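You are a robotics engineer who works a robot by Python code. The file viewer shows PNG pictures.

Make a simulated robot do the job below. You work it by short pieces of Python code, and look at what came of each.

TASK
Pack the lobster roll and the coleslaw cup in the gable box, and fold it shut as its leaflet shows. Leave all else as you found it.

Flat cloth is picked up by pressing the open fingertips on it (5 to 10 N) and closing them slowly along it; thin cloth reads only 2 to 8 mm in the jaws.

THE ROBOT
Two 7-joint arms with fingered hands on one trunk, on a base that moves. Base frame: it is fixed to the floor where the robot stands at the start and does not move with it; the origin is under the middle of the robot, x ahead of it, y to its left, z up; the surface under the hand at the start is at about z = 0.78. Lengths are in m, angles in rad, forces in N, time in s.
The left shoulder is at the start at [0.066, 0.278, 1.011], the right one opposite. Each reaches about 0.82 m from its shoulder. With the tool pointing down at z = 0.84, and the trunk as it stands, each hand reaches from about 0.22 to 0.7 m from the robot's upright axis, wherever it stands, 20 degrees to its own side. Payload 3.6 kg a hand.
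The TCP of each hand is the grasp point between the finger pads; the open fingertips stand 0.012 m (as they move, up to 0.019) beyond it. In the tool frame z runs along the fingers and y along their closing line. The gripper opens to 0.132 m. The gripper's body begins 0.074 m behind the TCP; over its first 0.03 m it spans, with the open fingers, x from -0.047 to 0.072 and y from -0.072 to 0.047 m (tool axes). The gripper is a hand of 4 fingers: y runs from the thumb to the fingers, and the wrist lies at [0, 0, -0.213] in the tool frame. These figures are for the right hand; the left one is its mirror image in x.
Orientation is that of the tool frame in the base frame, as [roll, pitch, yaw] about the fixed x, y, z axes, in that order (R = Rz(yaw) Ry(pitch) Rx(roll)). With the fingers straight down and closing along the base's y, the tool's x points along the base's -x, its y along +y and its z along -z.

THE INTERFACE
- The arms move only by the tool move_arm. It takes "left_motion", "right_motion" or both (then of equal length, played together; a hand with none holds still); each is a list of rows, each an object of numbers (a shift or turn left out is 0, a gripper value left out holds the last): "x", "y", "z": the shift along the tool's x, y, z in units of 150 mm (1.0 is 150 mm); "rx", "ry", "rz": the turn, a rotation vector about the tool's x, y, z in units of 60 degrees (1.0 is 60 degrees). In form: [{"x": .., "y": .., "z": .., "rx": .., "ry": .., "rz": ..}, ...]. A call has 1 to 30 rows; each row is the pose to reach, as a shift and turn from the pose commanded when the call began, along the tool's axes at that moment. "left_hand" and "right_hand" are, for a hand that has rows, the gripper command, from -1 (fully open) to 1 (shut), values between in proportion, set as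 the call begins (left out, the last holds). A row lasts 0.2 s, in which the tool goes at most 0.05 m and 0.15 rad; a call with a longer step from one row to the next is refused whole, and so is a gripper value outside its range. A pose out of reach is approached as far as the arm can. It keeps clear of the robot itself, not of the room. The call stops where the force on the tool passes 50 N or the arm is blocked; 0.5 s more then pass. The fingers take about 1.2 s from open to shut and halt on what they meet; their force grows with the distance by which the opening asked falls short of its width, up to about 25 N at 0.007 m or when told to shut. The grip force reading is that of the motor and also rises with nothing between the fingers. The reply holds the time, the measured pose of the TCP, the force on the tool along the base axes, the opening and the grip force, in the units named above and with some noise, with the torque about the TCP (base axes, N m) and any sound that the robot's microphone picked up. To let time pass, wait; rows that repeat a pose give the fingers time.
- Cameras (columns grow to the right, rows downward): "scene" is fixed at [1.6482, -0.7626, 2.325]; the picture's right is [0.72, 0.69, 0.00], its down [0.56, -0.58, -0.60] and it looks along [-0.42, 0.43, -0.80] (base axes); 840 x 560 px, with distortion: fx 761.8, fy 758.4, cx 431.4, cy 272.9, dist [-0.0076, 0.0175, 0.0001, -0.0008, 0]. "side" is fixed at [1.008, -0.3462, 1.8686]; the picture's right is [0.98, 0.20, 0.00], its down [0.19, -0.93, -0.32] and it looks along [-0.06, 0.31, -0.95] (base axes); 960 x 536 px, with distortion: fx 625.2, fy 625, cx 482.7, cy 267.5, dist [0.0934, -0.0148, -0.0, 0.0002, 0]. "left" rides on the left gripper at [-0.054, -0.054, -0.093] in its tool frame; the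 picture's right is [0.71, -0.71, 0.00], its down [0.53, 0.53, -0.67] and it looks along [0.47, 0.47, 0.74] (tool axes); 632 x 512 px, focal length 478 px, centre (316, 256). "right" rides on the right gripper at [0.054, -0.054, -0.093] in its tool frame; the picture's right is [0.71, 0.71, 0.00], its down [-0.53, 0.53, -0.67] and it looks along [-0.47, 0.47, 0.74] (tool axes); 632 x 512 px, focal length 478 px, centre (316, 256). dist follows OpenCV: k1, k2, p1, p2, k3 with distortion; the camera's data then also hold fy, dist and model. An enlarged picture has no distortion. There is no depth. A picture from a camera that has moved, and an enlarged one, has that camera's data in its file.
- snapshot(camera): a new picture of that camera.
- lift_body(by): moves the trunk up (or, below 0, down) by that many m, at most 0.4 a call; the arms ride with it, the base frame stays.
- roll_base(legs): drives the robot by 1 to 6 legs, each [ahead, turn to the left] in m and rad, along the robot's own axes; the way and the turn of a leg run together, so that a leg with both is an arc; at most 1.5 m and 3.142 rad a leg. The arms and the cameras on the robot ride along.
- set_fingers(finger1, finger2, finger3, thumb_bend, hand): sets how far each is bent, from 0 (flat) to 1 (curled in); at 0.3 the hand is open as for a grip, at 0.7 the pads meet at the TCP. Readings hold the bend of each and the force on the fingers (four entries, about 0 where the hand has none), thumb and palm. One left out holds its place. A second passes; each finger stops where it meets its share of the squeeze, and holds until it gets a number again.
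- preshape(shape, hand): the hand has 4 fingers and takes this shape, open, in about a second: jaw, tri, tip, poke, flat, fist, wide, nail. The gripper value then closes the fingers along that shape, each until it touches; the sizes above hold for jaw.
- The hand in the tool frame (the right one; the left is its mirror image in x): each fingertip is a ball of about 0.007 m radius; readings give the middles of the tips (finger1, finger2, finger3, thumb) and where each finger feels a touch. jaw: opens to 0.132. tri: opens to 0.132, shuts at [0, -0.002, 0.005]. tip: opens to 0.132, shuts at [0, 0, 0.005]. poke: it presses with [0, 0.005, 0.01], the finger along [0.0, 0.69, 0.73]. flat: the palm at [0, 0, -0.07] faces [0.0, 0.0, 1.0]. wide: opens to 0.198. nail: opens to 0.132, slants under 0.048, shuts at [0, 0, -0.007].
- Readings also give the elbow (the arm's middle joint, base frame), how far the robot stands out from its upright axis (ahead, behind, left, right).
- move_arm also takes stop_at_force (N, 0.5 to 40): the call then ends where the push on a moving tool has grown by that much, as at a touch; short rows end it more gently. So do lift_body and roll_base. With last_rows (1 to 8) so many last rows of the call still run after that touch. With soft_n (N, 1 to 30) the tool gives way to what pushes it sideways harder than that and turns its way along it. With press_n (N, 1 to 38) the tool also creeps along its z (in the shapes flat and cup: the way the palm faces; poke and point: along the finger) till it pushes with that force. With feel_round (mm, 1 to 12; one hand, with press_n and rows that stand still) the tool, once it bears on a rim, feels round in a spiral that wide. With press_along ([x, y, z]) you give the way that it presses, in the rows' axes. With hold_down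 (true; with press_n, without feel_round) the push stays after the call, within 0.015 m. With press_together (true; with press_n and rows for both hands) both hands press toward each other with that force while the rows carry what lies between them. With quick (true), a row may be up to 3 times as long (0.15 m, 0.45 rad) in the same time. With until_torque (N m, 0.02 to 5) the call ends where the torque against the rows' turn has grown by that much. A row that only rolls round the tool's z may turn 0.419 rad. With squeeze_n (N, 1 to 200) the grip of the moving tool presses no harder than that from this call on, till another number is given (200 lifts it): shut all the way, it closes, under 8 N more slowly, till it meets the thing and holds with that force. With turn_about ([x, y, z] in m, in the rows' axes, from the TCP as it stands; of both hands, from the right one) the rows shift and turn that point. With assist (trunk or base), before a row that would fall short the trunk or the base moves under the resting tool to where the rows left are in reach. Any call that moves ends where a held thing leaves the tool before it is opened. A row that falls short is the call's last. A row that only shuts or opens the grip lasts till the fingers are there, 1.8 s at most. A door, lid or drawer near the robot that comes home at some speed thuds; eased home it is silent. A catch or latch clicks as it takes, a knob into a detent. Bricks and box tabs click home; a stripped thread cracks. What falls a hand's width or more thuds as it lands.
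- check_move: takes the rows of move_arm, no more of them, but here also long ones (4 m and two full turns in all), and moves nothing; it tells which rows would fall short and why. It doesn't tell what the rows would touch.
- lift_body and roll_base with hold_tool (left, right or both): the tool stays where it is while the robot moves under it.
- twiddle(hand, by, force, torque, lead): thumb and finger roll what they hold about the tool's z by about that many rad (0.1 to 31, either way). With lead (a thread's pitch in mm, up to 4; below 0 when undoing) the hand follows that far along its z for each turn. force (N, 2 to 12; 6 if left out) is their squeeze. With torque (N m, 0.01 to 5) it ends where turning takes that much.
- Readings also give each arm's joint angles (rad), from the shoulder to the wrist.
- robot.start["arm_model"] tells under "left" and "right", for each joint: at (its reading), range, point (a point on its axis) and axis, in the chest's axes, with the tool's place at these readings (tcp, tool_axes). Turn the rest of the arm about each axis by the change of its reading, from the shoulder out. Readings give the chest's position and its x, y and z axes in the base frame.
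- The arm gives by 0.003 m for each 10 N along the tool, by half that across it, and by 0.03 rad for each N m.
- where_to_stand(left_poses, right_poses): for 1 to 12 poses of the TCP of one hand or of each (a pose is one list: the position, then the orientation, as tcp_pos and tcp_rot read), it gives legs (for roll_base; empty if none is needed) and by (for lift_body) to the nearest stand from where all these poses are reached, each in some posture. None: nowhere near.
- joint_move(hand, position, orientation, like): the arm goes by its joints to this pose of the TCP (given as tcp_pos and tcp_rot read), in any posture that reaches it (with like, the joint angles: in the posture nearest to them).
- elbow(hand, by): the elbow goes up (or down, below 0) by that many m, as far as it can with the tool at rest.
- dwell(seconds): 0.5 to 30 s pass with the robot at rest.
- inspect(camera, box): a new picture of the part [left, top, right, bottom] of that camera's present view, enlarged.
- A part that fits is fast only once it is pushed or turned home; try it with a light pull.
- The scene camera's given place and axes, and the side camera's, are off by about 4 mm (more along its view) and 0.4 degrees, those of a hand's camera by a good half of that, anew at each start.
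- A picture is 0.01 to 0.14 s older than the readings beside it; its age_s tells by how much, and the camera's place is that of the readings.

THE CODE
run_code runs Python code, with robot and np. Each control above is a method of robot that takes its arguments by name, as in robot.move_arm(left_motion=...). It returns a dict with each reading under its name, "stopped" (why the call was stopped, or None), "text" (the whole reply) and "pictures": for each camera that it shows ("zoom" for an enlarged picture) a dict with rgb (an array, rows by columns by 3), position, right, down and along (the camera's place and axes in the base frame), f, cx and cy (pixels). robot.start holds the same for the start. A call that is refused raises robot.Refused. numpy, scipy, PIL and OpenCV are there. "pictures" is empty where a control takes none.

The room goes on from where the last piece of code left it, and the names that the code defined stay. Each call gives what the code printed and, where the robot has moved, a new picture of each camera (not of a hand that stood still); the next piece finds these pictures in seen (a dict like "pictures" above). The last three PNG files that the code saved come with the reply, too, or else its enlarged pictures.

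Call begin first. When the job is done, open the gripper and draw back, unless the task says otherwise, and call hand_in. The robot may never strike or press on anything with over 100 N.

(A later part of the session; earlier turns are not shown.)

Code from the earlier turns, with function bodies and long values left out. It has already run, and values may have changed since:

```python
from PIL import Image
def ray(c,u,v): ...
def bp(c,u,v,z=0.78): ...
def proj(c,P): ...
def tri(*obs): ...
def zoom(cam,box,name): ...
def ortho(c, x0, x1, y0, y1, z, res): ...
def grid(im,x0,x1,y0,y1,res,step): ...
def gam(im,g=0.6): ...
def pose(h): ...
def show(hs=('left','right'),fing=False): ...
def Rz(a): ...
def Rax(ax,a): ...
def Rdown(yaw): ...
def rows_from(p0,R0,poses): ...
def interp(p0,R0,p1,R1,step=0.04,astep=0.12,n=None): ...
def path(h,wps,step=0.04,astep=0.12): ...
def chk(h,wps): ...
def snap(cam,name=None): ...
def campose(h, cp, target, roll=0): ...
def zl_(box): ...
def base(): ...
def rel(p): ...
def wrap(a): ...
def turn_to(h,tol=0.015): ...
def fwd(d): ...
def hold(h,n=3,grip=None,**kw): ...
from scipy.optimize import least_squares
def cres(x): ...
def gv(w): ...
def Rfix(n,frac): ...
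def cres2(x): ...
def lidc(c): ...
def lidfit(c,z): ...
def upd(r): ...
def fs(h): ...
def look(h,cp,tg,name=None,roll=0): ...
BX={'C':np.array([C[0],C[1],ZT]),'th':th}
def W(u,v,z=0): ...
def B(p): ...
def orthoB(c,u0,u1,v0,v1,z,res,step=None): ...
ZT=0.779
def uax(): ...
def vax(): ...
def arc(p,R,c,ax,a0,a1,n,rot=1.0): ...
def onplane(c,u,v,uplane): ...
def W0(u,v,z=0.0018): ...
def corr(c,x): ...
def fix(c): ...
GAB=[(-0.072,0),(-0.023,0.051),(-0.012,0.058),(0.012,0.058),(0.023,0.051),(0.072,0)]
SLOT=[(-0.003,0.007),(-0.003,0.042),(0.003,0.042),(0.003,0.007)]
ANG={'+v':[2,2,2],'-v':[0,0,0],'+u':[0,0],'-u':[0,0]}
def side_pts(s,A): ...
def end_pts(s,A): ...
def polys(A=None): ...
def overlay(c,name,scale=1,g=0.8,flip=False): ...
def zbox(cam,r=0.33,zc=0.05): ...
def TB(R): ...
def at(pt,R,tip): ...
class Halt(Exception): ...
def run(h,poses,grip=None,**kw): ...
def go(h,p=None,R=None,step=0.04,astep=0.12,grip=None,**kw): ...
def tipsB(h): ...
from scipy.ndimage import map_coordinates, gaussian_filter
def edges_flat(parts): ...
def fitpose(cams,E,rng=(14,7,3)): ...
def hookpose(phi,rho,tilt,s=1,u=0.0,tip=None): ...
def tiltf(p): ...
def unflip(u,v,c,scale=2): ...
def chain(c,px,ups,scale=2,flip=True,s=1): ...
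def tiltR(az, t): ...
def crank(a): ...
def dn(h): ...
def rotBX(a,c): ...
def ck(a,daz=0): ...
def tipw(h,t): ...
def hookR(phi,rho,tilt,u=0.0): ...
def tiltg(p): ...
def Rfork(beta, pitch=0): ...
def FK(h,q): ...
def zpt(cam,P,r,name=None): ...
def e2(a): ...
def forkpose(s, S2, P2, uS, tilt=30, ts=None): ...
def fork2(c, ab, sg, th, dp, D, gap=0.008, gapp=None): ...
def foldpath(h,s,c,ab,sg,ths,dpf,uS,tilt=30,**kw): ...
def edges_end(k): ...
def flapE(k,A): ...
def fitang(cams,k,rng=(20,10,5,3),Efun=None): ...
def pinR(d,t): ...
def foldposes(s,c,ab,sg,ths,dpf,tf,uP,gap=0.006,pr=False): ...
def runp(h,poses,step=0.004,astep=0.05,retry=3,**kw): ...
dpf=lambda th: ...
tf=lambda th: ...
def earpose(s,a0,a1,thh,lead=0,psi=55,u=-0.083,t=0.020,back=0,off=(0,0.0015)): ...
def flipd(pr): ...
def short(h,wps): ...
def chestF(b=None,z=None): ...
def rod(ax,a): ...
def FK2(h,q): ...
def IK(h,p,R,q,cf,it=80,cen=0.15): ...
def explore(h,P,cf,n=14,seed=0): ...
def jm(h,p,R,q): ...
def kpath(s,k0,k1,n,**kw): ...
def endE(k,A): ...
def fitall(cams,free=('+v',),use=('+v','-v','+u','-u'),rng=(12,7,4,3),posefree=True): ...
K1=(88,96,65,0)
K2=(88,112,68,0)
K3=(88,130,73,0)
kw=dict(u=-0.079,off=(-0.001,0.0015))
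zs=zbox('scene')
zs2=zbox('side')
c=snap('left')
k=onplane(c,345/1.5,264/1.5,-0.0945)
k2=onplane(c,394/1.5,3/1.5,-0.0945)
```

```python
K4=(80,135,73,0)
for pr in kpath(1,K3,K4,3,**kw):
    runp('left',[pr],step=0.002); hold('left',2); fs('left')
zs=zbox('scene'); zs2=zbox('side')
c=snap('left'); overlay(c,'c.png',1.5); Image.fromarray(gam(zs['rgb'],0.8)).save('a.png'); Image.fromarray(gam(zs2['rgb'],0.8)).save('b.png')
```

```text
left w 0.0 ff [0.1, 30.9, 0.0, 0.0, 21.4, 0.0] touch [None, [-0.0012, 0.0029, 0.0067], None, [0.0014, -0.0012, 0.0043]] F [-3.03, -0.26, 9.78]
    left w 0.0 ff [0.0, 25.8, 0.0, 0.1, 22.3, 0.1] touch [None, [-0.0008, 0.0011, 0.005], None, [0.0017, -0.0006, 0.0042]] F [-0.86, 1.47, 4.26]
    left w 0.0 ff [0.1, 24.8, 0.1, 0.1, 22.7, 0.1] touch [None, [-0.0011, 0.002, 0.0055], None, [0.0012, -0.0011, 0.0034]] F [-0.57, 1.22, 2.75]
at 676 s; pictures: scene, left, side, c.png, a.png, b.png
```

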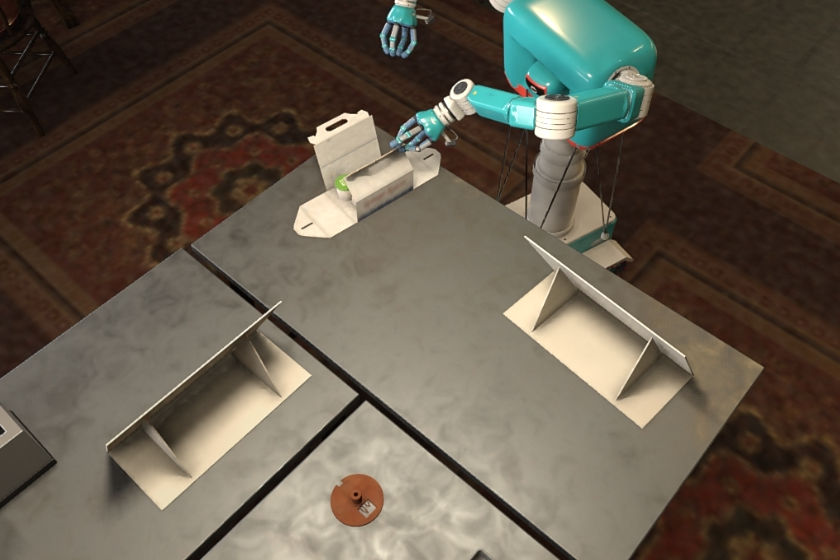

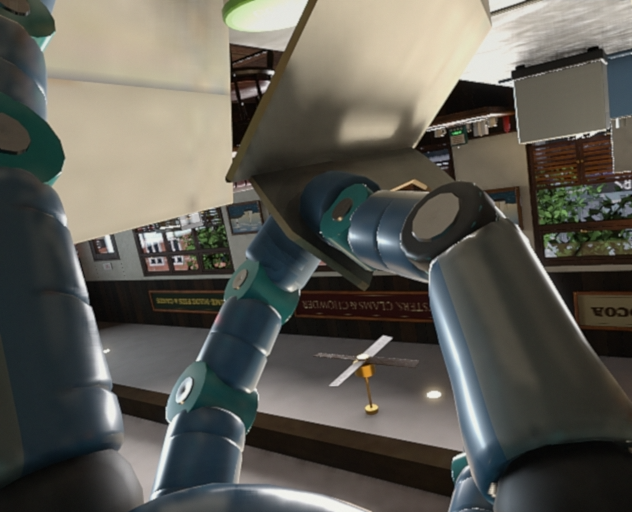

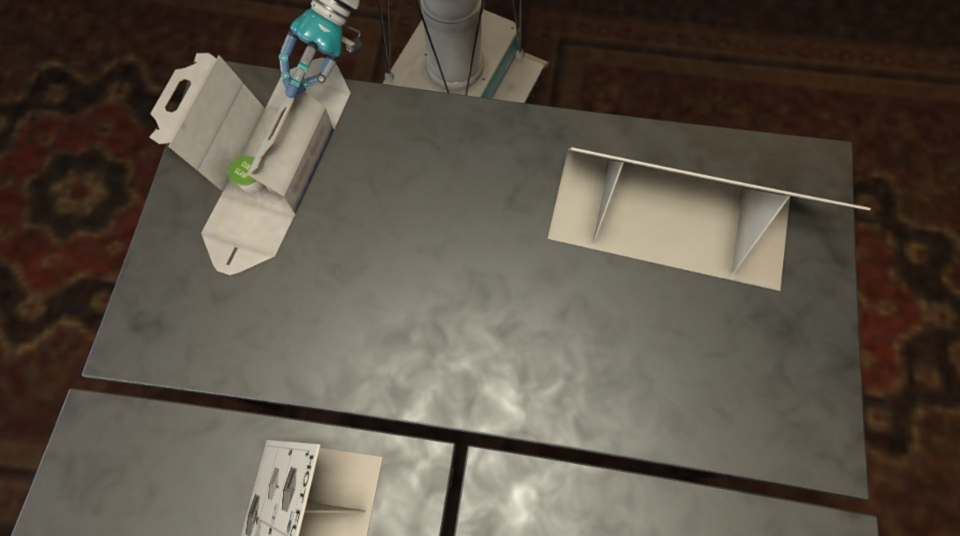

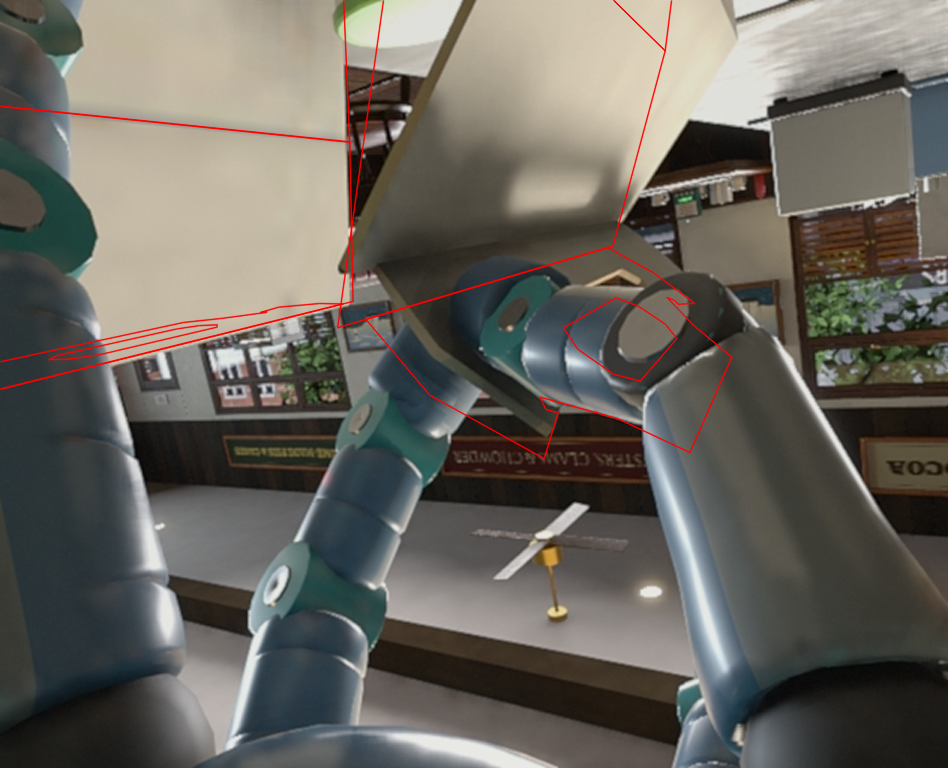

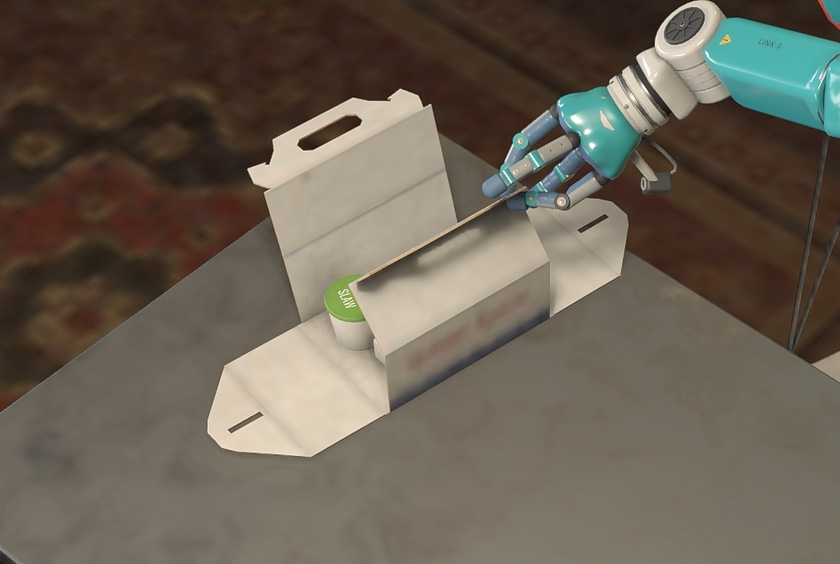

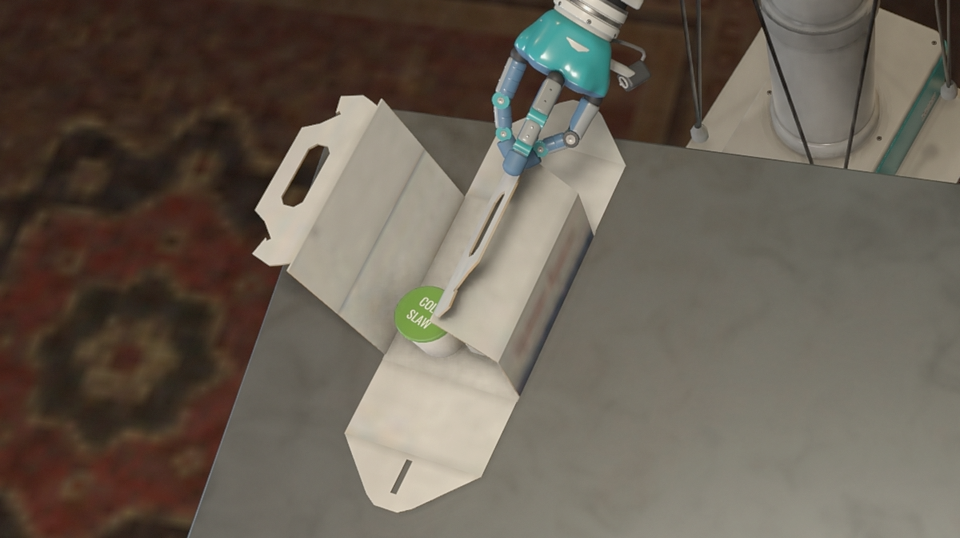

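```python
ANG['+v']=[86,130,50]; fitall([zs,zs2],rng=(12,7,4,3)); overlay(zs2,'a.png')
lag=62-ANG['+v'][2]; print('lag',lag)
K4b=(*ANG['+v'][:2],ANG['+v'][1]-ANG['+v'][2],lag); print(earpose(1,*K4b,**kw)[0]-pose('left')[0])
K5=(85,160,81,lag); K6=(86,178,83,lag)
runp('left',kpath(1,K4b,K5,8,**kw),step=0.003); fs('left')
runp('left',kpath(1,K5,K6,6,**kw),step=0.003); hold('left',2); fs('left')
zs=zbox('scene'); zs2=zbox('side'); ANG['+v']=[86,178,95]; fitall([zs,zs2])
overlay(zs,'b.png'); overlay(snap('left'),'c.png',1.5); print(tipsB('left'))
```

```text
pose [0.5112 0.1529] -1.6882 d [ 0.3 -0.6 -0.2] {'+v': [86.0, 133.0, 49.0]} inl 424 of 448
lag 13.0
[0.0001 0.     0.0016]
    left w 0.0 ff [0.1, 24.6, 0.0, 0.0, 23.3, 0.0] touch [None, [-0.0015, 0.0021, 0.0045], None, [0.0011, -0.0008, 0.0041]] F [-0.6, -0.2, 2.6]
    left w 0.0 ff [0.0, 23.5, 0.0, 0.0, 22.9, 0.0] touch [None, [0.0006, 0.002, 0.0041], None, [0.0002, -0.0007, 0.0042]] F [-0.6, -0.5, 1.39]
pose [0.512 0.152] -1.6961 d [ 0.8 -0.8 -0.4] {'+v': [87.5, 177.2, 101.7]} inl 420 of 434
[[-0.1244  0.0204  0.0445]
 [-0.0798 -0.0038  0.1018]
 [-0.0364 -0.0178  0.1622]
 [-0.0801  0.005   0.1046]]
at 683 s; pictures: scene, left, side, a.png, b.png, c.png
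```

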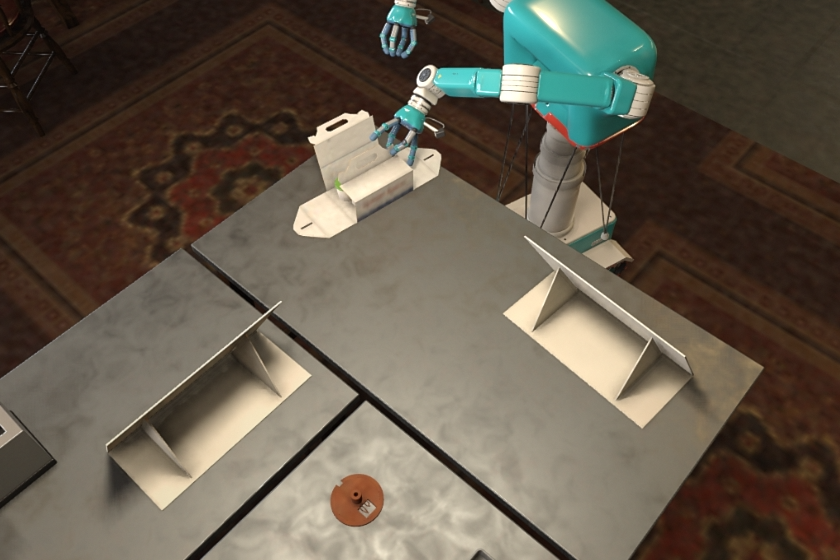

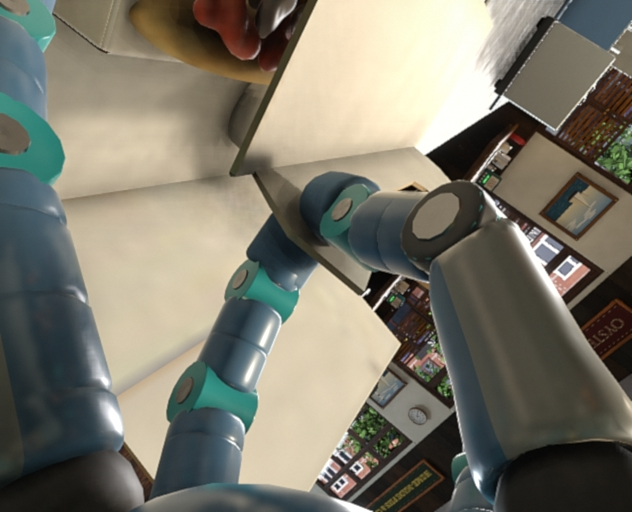

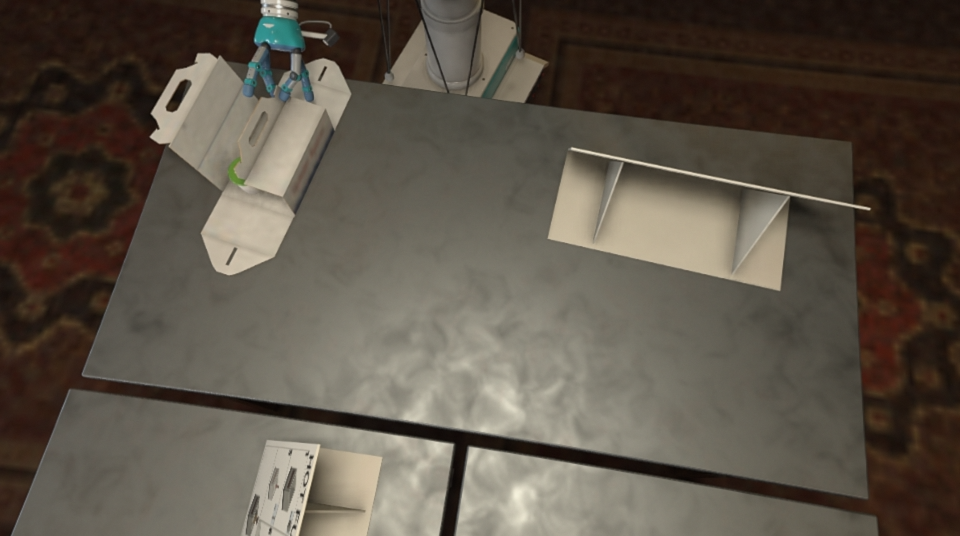

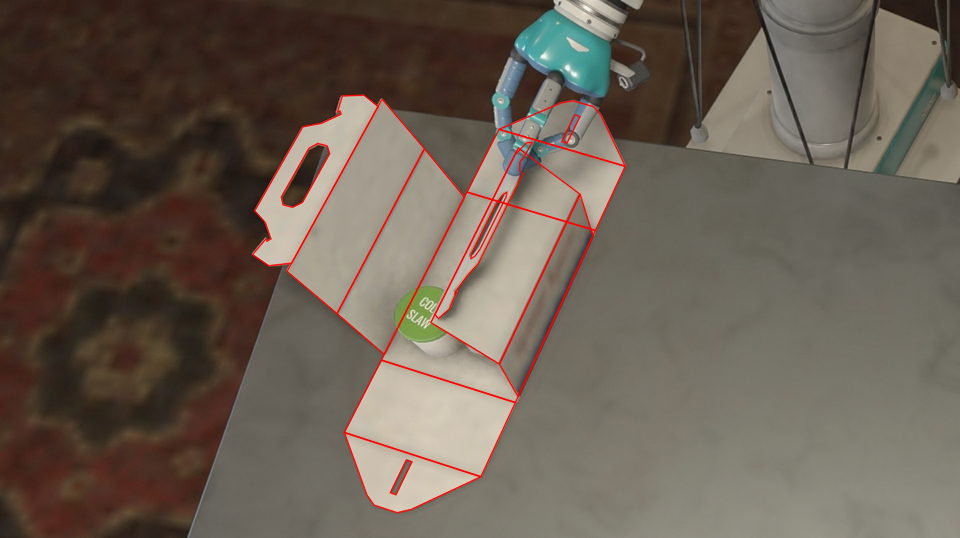

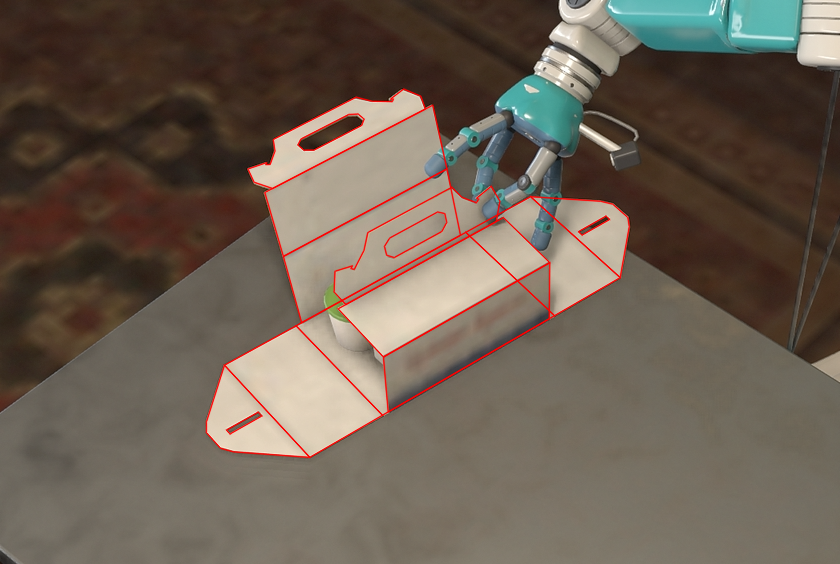

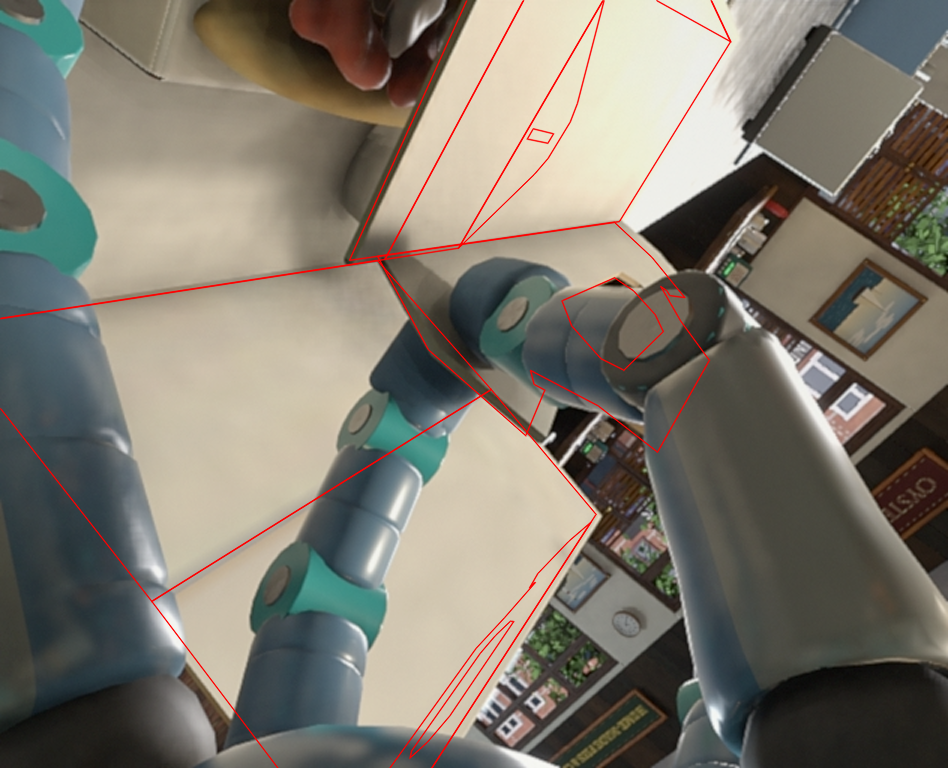

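```python
K6b=(87.5,177.2,75.5,6.3); K7=(84,190,83,3); K8=(79,151,82,0)
print(earpose(1,*K6b,**kw)[0]-pose('left')[0]); print(short('left',[earpose(1,*K7,**kw)]))
runp('left',kpath(1,K6b,K7,5,**kw),step=0.003); hold('left',5); fs('left'); print(tipsB('left'))
zs=zbox('scene'); zs2=zbox('side'); ANG['+v']=[84,190,107]; fitall([zs,zs2]); overlay(snap('left'),'a.png',1.5)
runp('left',kpath(1,K7,K8,10,**kw),step=0.004); hold('left',3); fs('left')
hold('left',4,grip=gv(0.025)); fs('left')
zs=zbox('scene'); zs2=zbox('side'); ANG['+v']=[79,151,69]; fitall([zs,zs2])
overlay(zs,'b.png'); overlay(snap('left'),'c.png',1.5); print(tipsB('left'))
```

```text
[-0.0024 -0.0002  0.002 ]
every row is in reach
    left w 0.0 ff [0.0, 23.9, 0.0, 0.1, 23.7, 0.0] touch [None, [-0.0005, 0.0022, 0.004], None, [-0.0001, 0.0003, 0.0038]] F [-0.29, 1.21, 1.17]
[[-0.1235  0.0244  0.0314]
 [-0.08   -0.0021  0.0884]
 [-0.0374 -0.0186  0.1488]
 [-0.0801  0.0066  0.0914]]
pose [0.5121 0.1521] -1.6962 d [ 0.1  0.  -0. ] {'+v': [86.4, 188.0, 107.1]} inl 426 of 444
    left w 0.0 ff [0.0, 23.4, 0.1, 0.1, 23.5, 0.1] touch [None, [-0.0003, 0.0022, 0.0037], None, [0.0003, -0.0001, 0.0048]] F [0.05, -0.8, 0.67]
    left w 0.0237 ff [0.1, 0.1, 0.1, 0.1, 0.0, 0.0] touch None F [0.09, -0.07, 0.0]
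pose [0.5123 0.1511] -1.6978 d [ 0.3 -1.  -0.1] {'+v': [79.1, 150.4, 71.6]} inl 421 of 455
[[-0.1466  0.0068  0.0643]
 [-0.0798  0.0136  0.1368]
 [-0.0353  0.0609  0.2074]
 [-0.0799  0.0495  0.1241]]
at 693 s; pictures: scene, left, side, a.png, b.png, c.png
```

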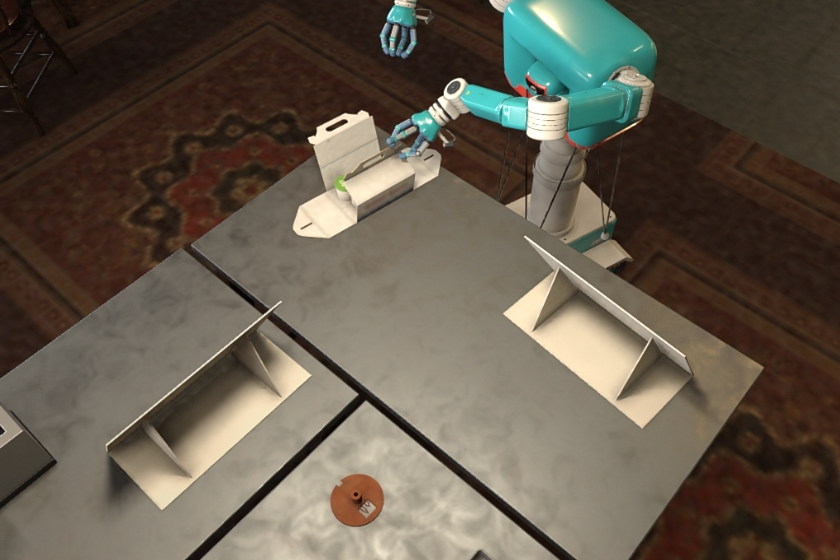

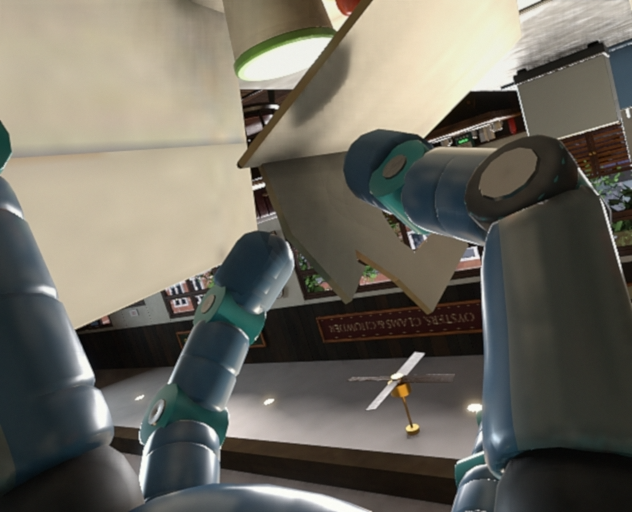

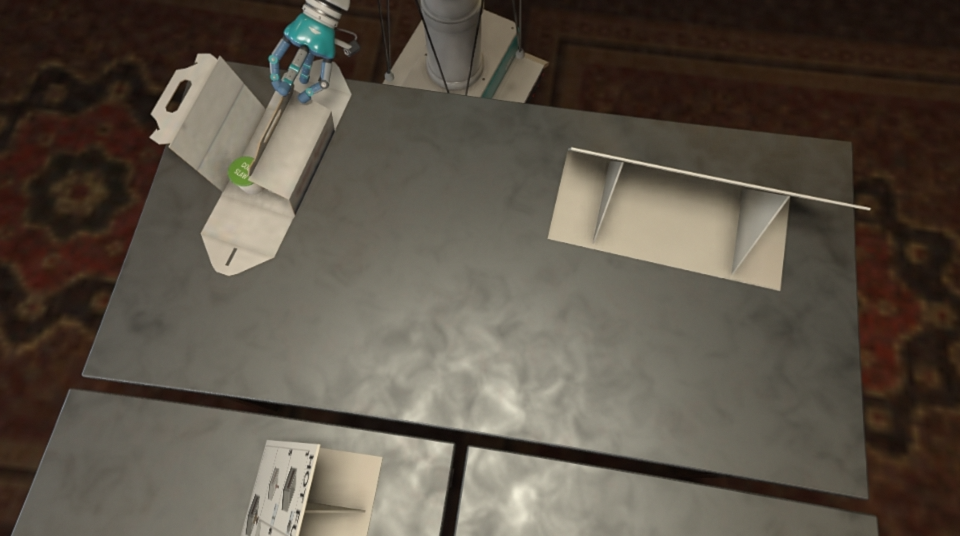

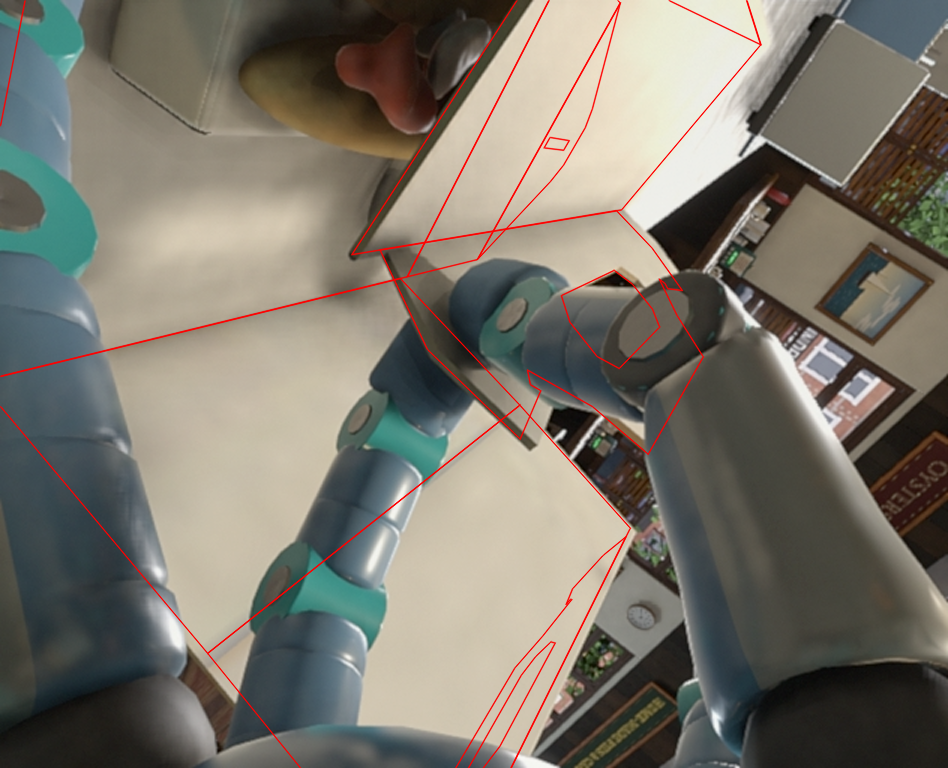

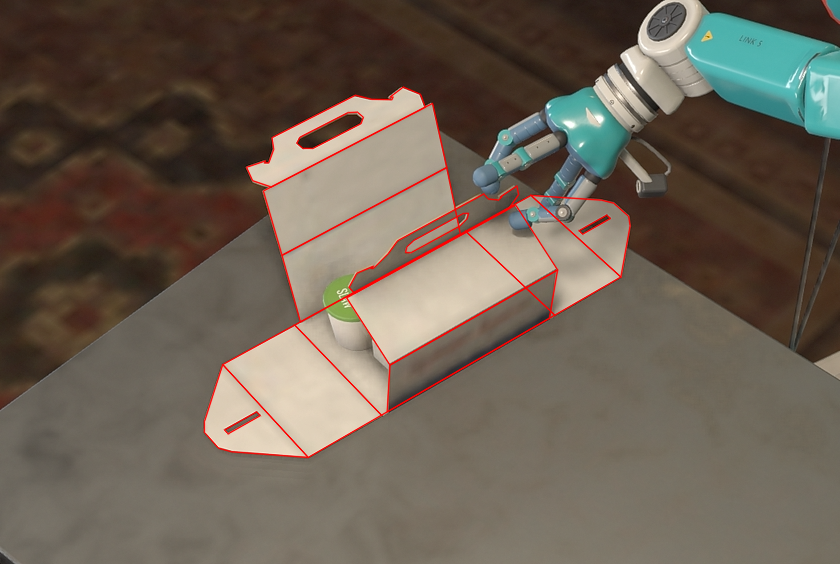

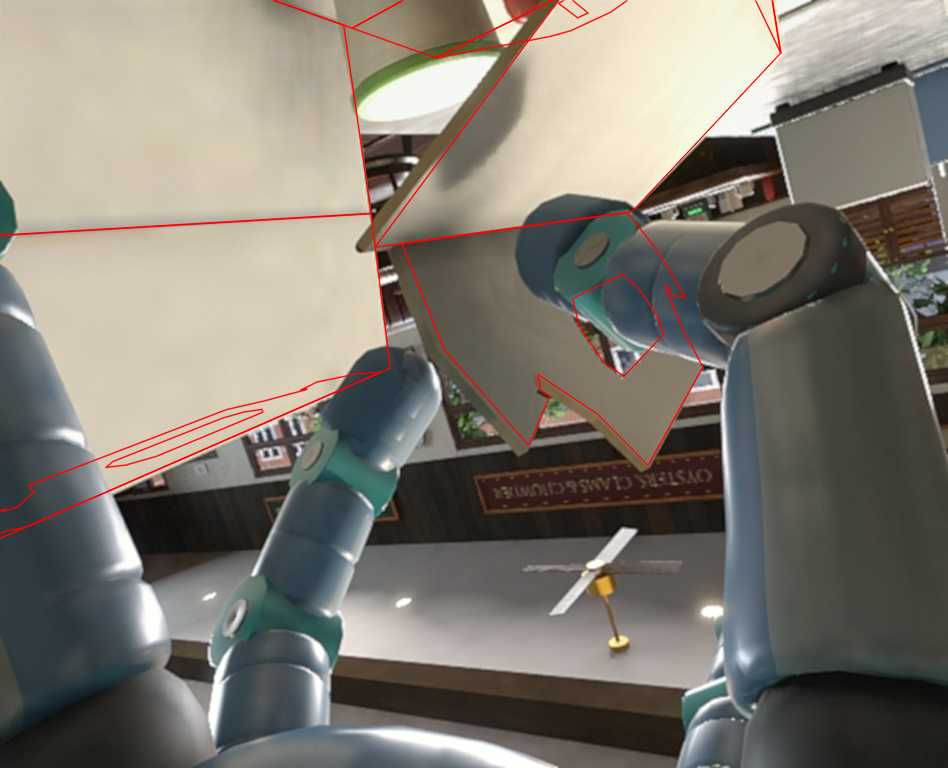

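```python
p,R=pose('left'); runp('left',[(p-R[:,2]*0.05,R)],step=0.01)
go('left',np.array([0.74,0.33,1.08]),R)
upd(robot.preshape(shape='tip',hand='right')); hold('right',4,grip=gv(0.03))
zs=zbox('scene'); zs2=zbox('side'); fitall([zs,zs2],free=('+v','-v'),rng=(7,4,3)); overlay(zs2,'a.png')
a0,a1,a2=ANG['-v']; KP=[(a0,a1,a1-a2,0),(100,112,58,3),(84,135,70,10),(86,160,81,6),(84,190,83,3)]
kw=dict(u=-0.080,t=0.014)
b=base()
for hd in (-1.70,-1.50):
    P=[earpose(-1,*KP[0],back=0.06,**kw)]+[earpose(-1,*k,**kw) for k in KP]
    print('right hd',hd); explore('right',P,chestF([b[0],b[1],hd]),8)
show(fing=True)
```

```text
pose [0.5125 0.1514] -1.698 d [ 0.1  0.3 -0. ] {'+v': [79.4, 151.2, 71.3], '-v': [77.9, 76.8, -5.7]} inl 439 of 448
right hd -1.7
  q0 [ 0.36  0.93 -0.25  2.06  0.83 -0.26  0.28] q1 [ 1.65  0.59 -1.5   1.73  0.6  -1.55 -0.16] margin 0.46 j 4 elb [ 0.14 -0.52 -0.16] [ 0.34 -0.33  0.07]
  q0 [ 0.47  1.15 -0.48  2.06 -0.23 -0.17  1.49] q1 [ 1.77  0.59 -1.65  1.73  0.69 -1.47 -0.05] margin 0.45 j 4 elb [ 0.15 -0.55 -0.1 ] [ 0.34 -0.32  0.1 ]
right hd -1.5
  q0 [-0.03  0.92  0.13  2.22  0.89 -0.3   0.21] q1 [ 1.59  0.86 -1.51  1.98  0.61 -1.68 -0.05] margin 0.3 j 4 elb [ 0.04 -0.53 -0.18] [ 0.32 -0.41  0.07]
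  q0 [-0.05  1.22 -0.03  2.22 -0.33 -0.18  1.59] q1 [ 1.7   0.86 -1.64  1.98  0.67 -1.61  0.04] margin 0.29 j 4 elb [ 0.04 -0.58 -0.11] [ 0.32 -0.4   0.1 ]
  q0 [ 0.2   1.65 -0.52  2.23 -1.12 -0.55  2.62] q1 [ 1.72  0.86 -1.67  1.98  0.68 -1.6   0.05] margin 0.28 j 4 elb [ 0.06 -0.59  0.02] [ 0.32 -0.4   0.1 ]
  q0 [-0.04  1.08  0.05  2.22  0.42 -0.19  0.76] q1 [ 1.64  0.86 -1.57  1.98  0.64 -1.65 -0.01] margin 0.3 j 4 elb [ 0.04 -0.56 -0.15] [ 0.32 -0.41  0.08]
t 700.2 stopped None base [0.6899, 0.8226, -1.822] chest [0.6852, 0.8018, 1.0141]
  left p [0.7393, 0.3307, 1.0791] rot [2.562, -0.872, -1.229] F [-0.1, -0.5, 0.0] w 0.0237 gf 0.0 elb [1.0925, 0.4868, 1.2207]
    bend [0.05, 0.63, 0.08, 0.63] ff [0.0, 0.0, 0.0, 0.0, 0.0, 0.0] tips [[-0.0963, 0.0, -0.0087], [-0.0004, 0.0193, 0.0053], [0.0928, 0.0, -0.006], [0.0001, -0.0187, 0.0049]] q [2.267, 1.309, -1.515, 2.36, 1.222, -1.288, 0.421]
  right p [0.2955, 0.4735, 0.9575] rot [2.525, 0.002, 0.412] F [-0.1, 0.0, -0.1] w 0.0296 gf 0.0 elb [0.114, 0.8455, 1.1381]
    bend [0.08, 0.61, 0.09, 0.61] ff [0.0, 0.0, 0.0, 0.2, 0.0, 0.1] tips [[0.0931, -0.0005, -0.0068], [-0.0004, 0.0212, 0.0051], [-0.0919, 0.0, -0.0048], [0.0002, -0.0223, 0.0046]] q [1.894, 1.794, -1.564, 2.271, 1.812, -0.911, 0.211]
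at 700 s; pictures: scene, right, left, side, a.png
```

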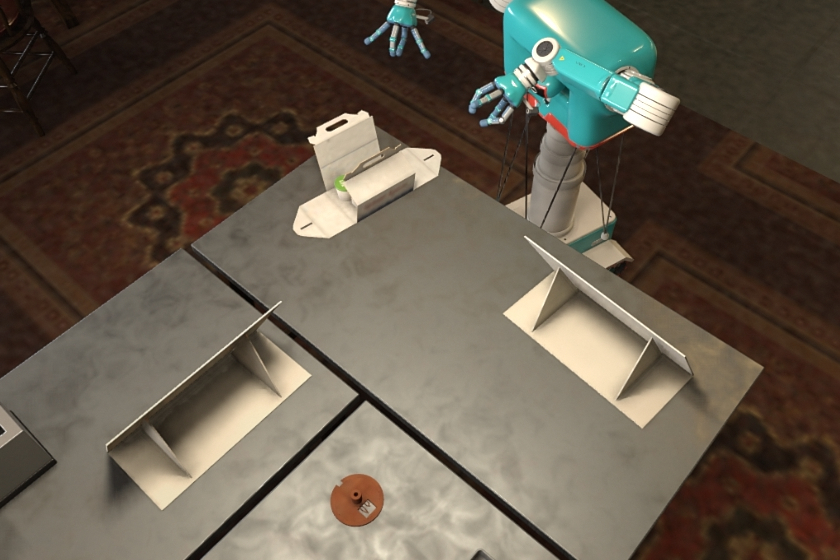

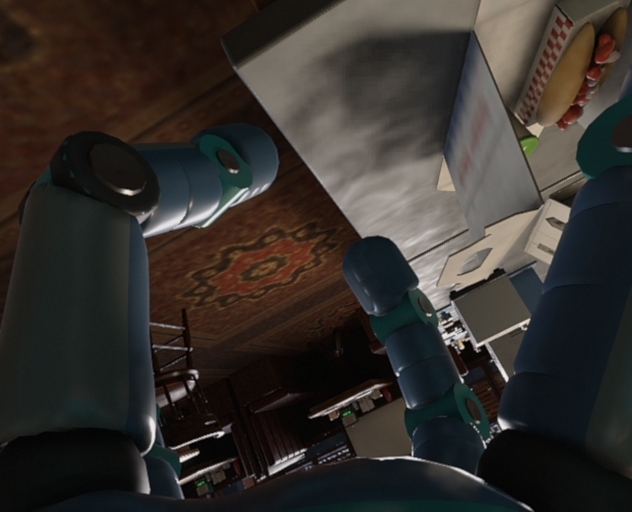

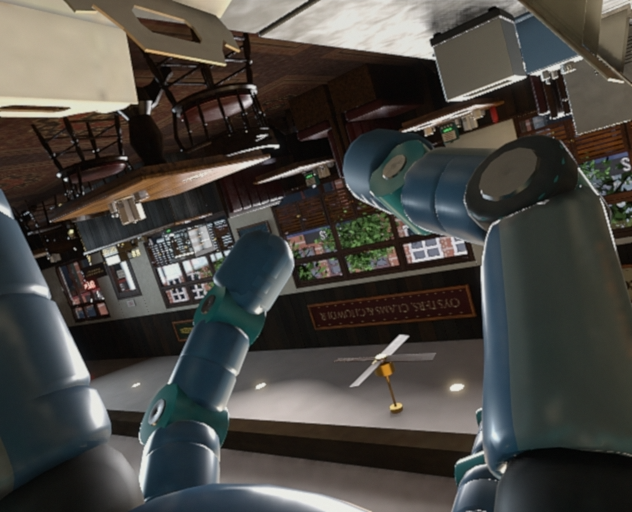

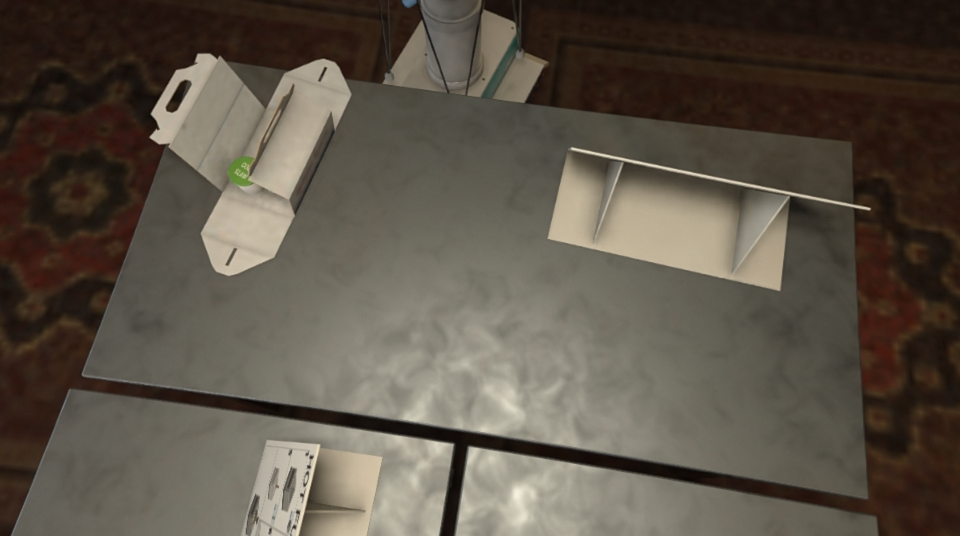

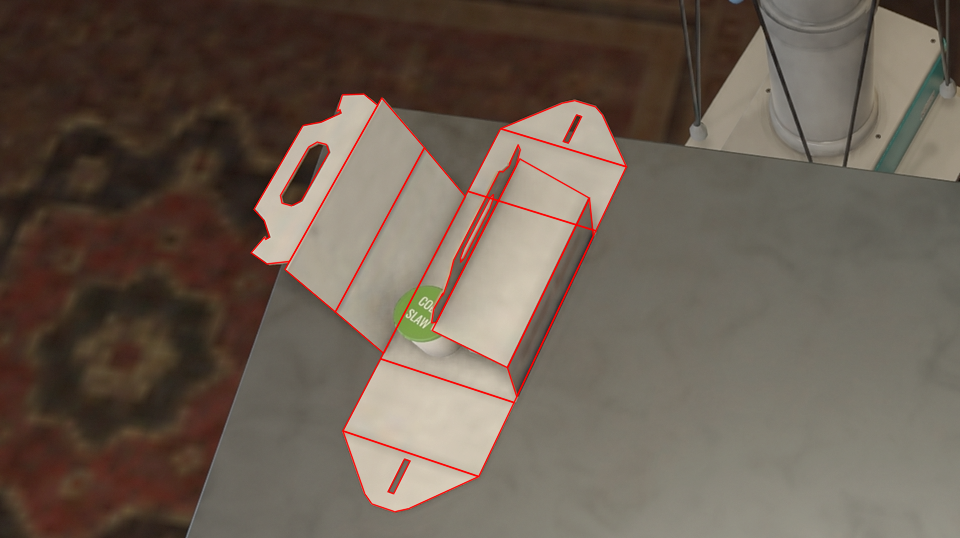

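```python
P=[earpose(-1,*KP[0],back=0.10,**kw),earpose(-1,*KP[0],back=0.02,**kw)]+[earpose(-1,*k,**kw) for k in KP]
t=short('right',P); print(t)
if t.startswith('every'):
    go('right',*P[0]); go('right',*P[1],step=0.012)
    print(tipsB('right')); c=snap('right'); overlay(c,'a.png',1.5); show('right',True)
```

```text
every row is in reach
[[-0.16   -0.0632  0.1548]
 [-0.0965 -0.1348  0.1693]
 [-0.0528 -0.2138  0.139 ]
 [-0.0972 -0.1301  0.126 ]]
t 705.1 stopped None base [0.6899, 0.8226, -1.822] chest [0.6852, 0.8017, 1.0141]
  right p [0.3912, 0.2686, 0.9269] rot [1.511, -0.084, 0.488] F [-0.8, -0.2, 0.6] w 0.0296 gf 0.0 elb [0.1472, 0.7096, 0.8975]
    bend [0.08, 0.61, 0.09, 0.61] ff [0.0, 0.0, 0.0, 0.1, 0.0, 0.0] tips [[0.0931, -0.0005, -0.0068], [-0.0004, 0.0212, 0.0051], [-0.0924, -0.0008, -0.0062], [0.0002, -0.0223, 0.0046]] q [0.82, 0.963, -0.744, 1.843, -0.08, -0.148, 1.335]
at 705 s; pictures: scene, right, side, a.png
```

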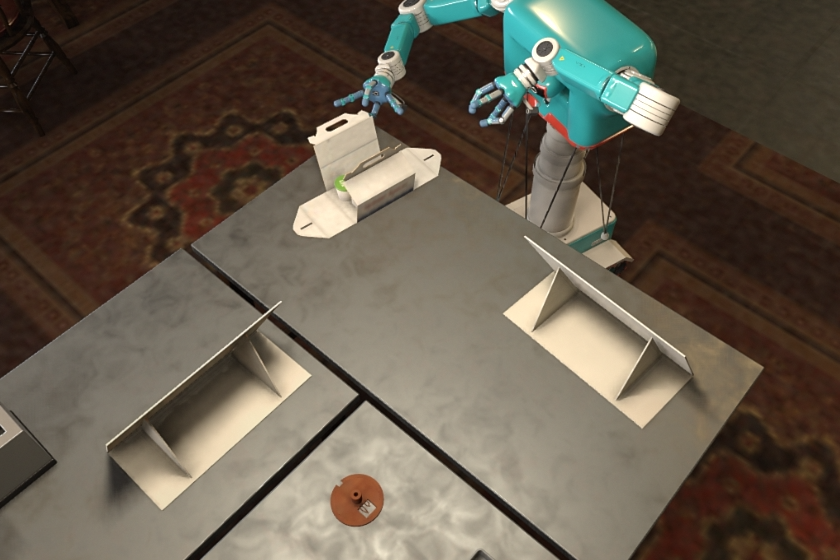

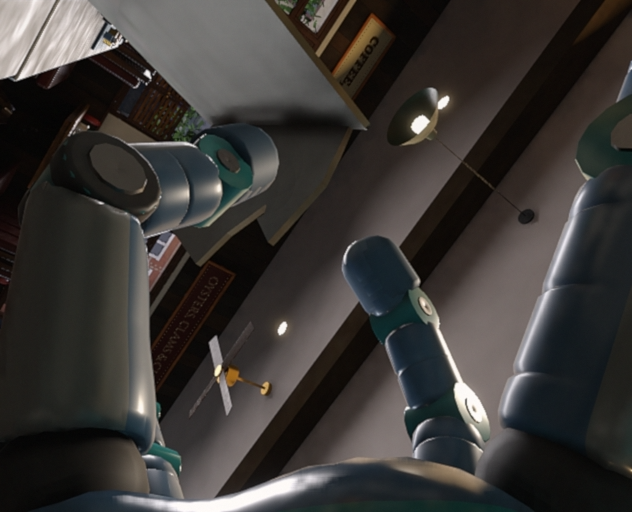

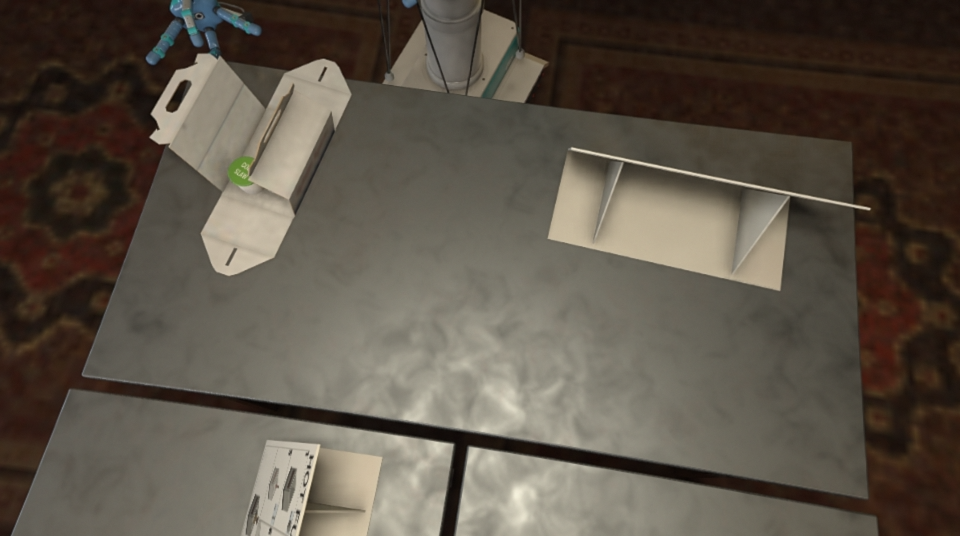

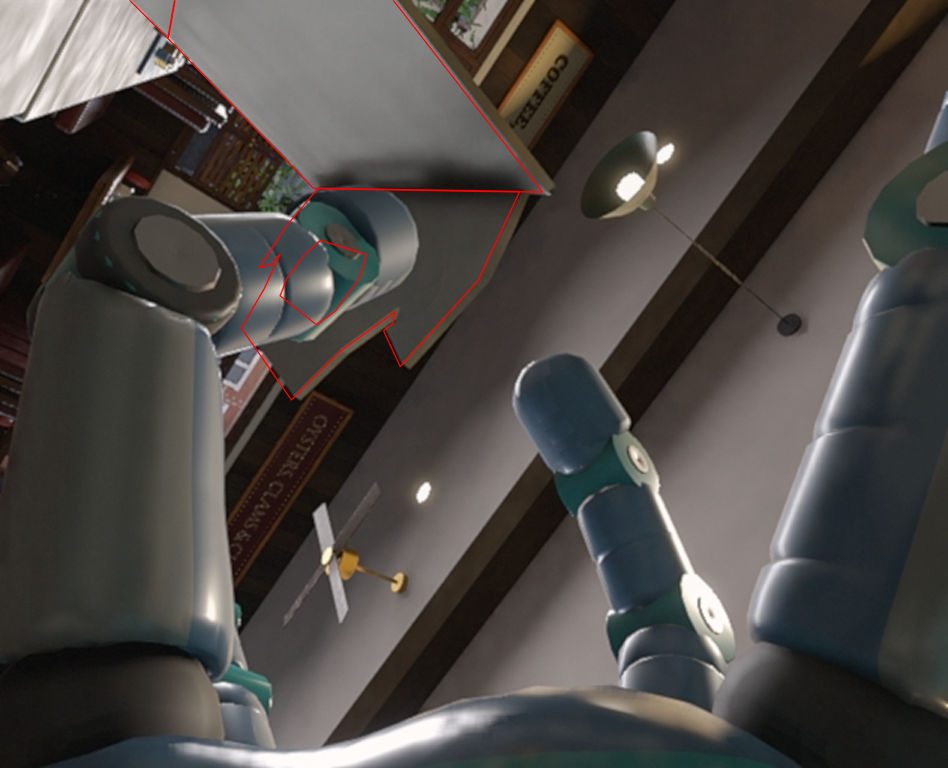

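```python
kw=dict(u=-0.080,t=0.014,off=(0,0.001))
go('right',*earpose(-1,*KP[0],**kw),step=0.006)
hold('right',5,grip=1.0,squeeze_n=25); fs('right')
K1=(98,108,58,3)
runp('right',kpath(-1,KP[0],K1,14,**kw)); hold('right',3); fs('right')
zs=zbox('scene'); zs2=zbox('side'); ANG['-v']=[99,107,48]; fitall([zs,zs2],free=('-v',))
overlay(zs,'a.png'); overlay(zs2,'b.png'); overlay(snap('right'),'c.png',1.5)
```

```text
right w 0.0 ff [0.0, 23.7, 0.0, 0.0, 24.5, 0.1] touch [None, [-0.0002, 0.0013, 0.0052], None, [0.0, -0.0009, 0.0034]] F [-0.16, -0.21, -0.04]
    right w 0.0 ff [0.0, 24.8, 0.0, 0.1, 24.6, 0.1] touch [None, [0.0, 0.0014, 0.0056], None, [-0.0003, -0.0011, 0.0044]] F [0.06, 0.96, 0.34]
pose [0.512  0.1523] -1.7075 d [-0.5  0.9 -0.5] {'-v': [100.3, 105.0, 44.5]} inl 433 of 447
at 716 s; pictures: scene, right, side, a.png, b.png, c.png
```

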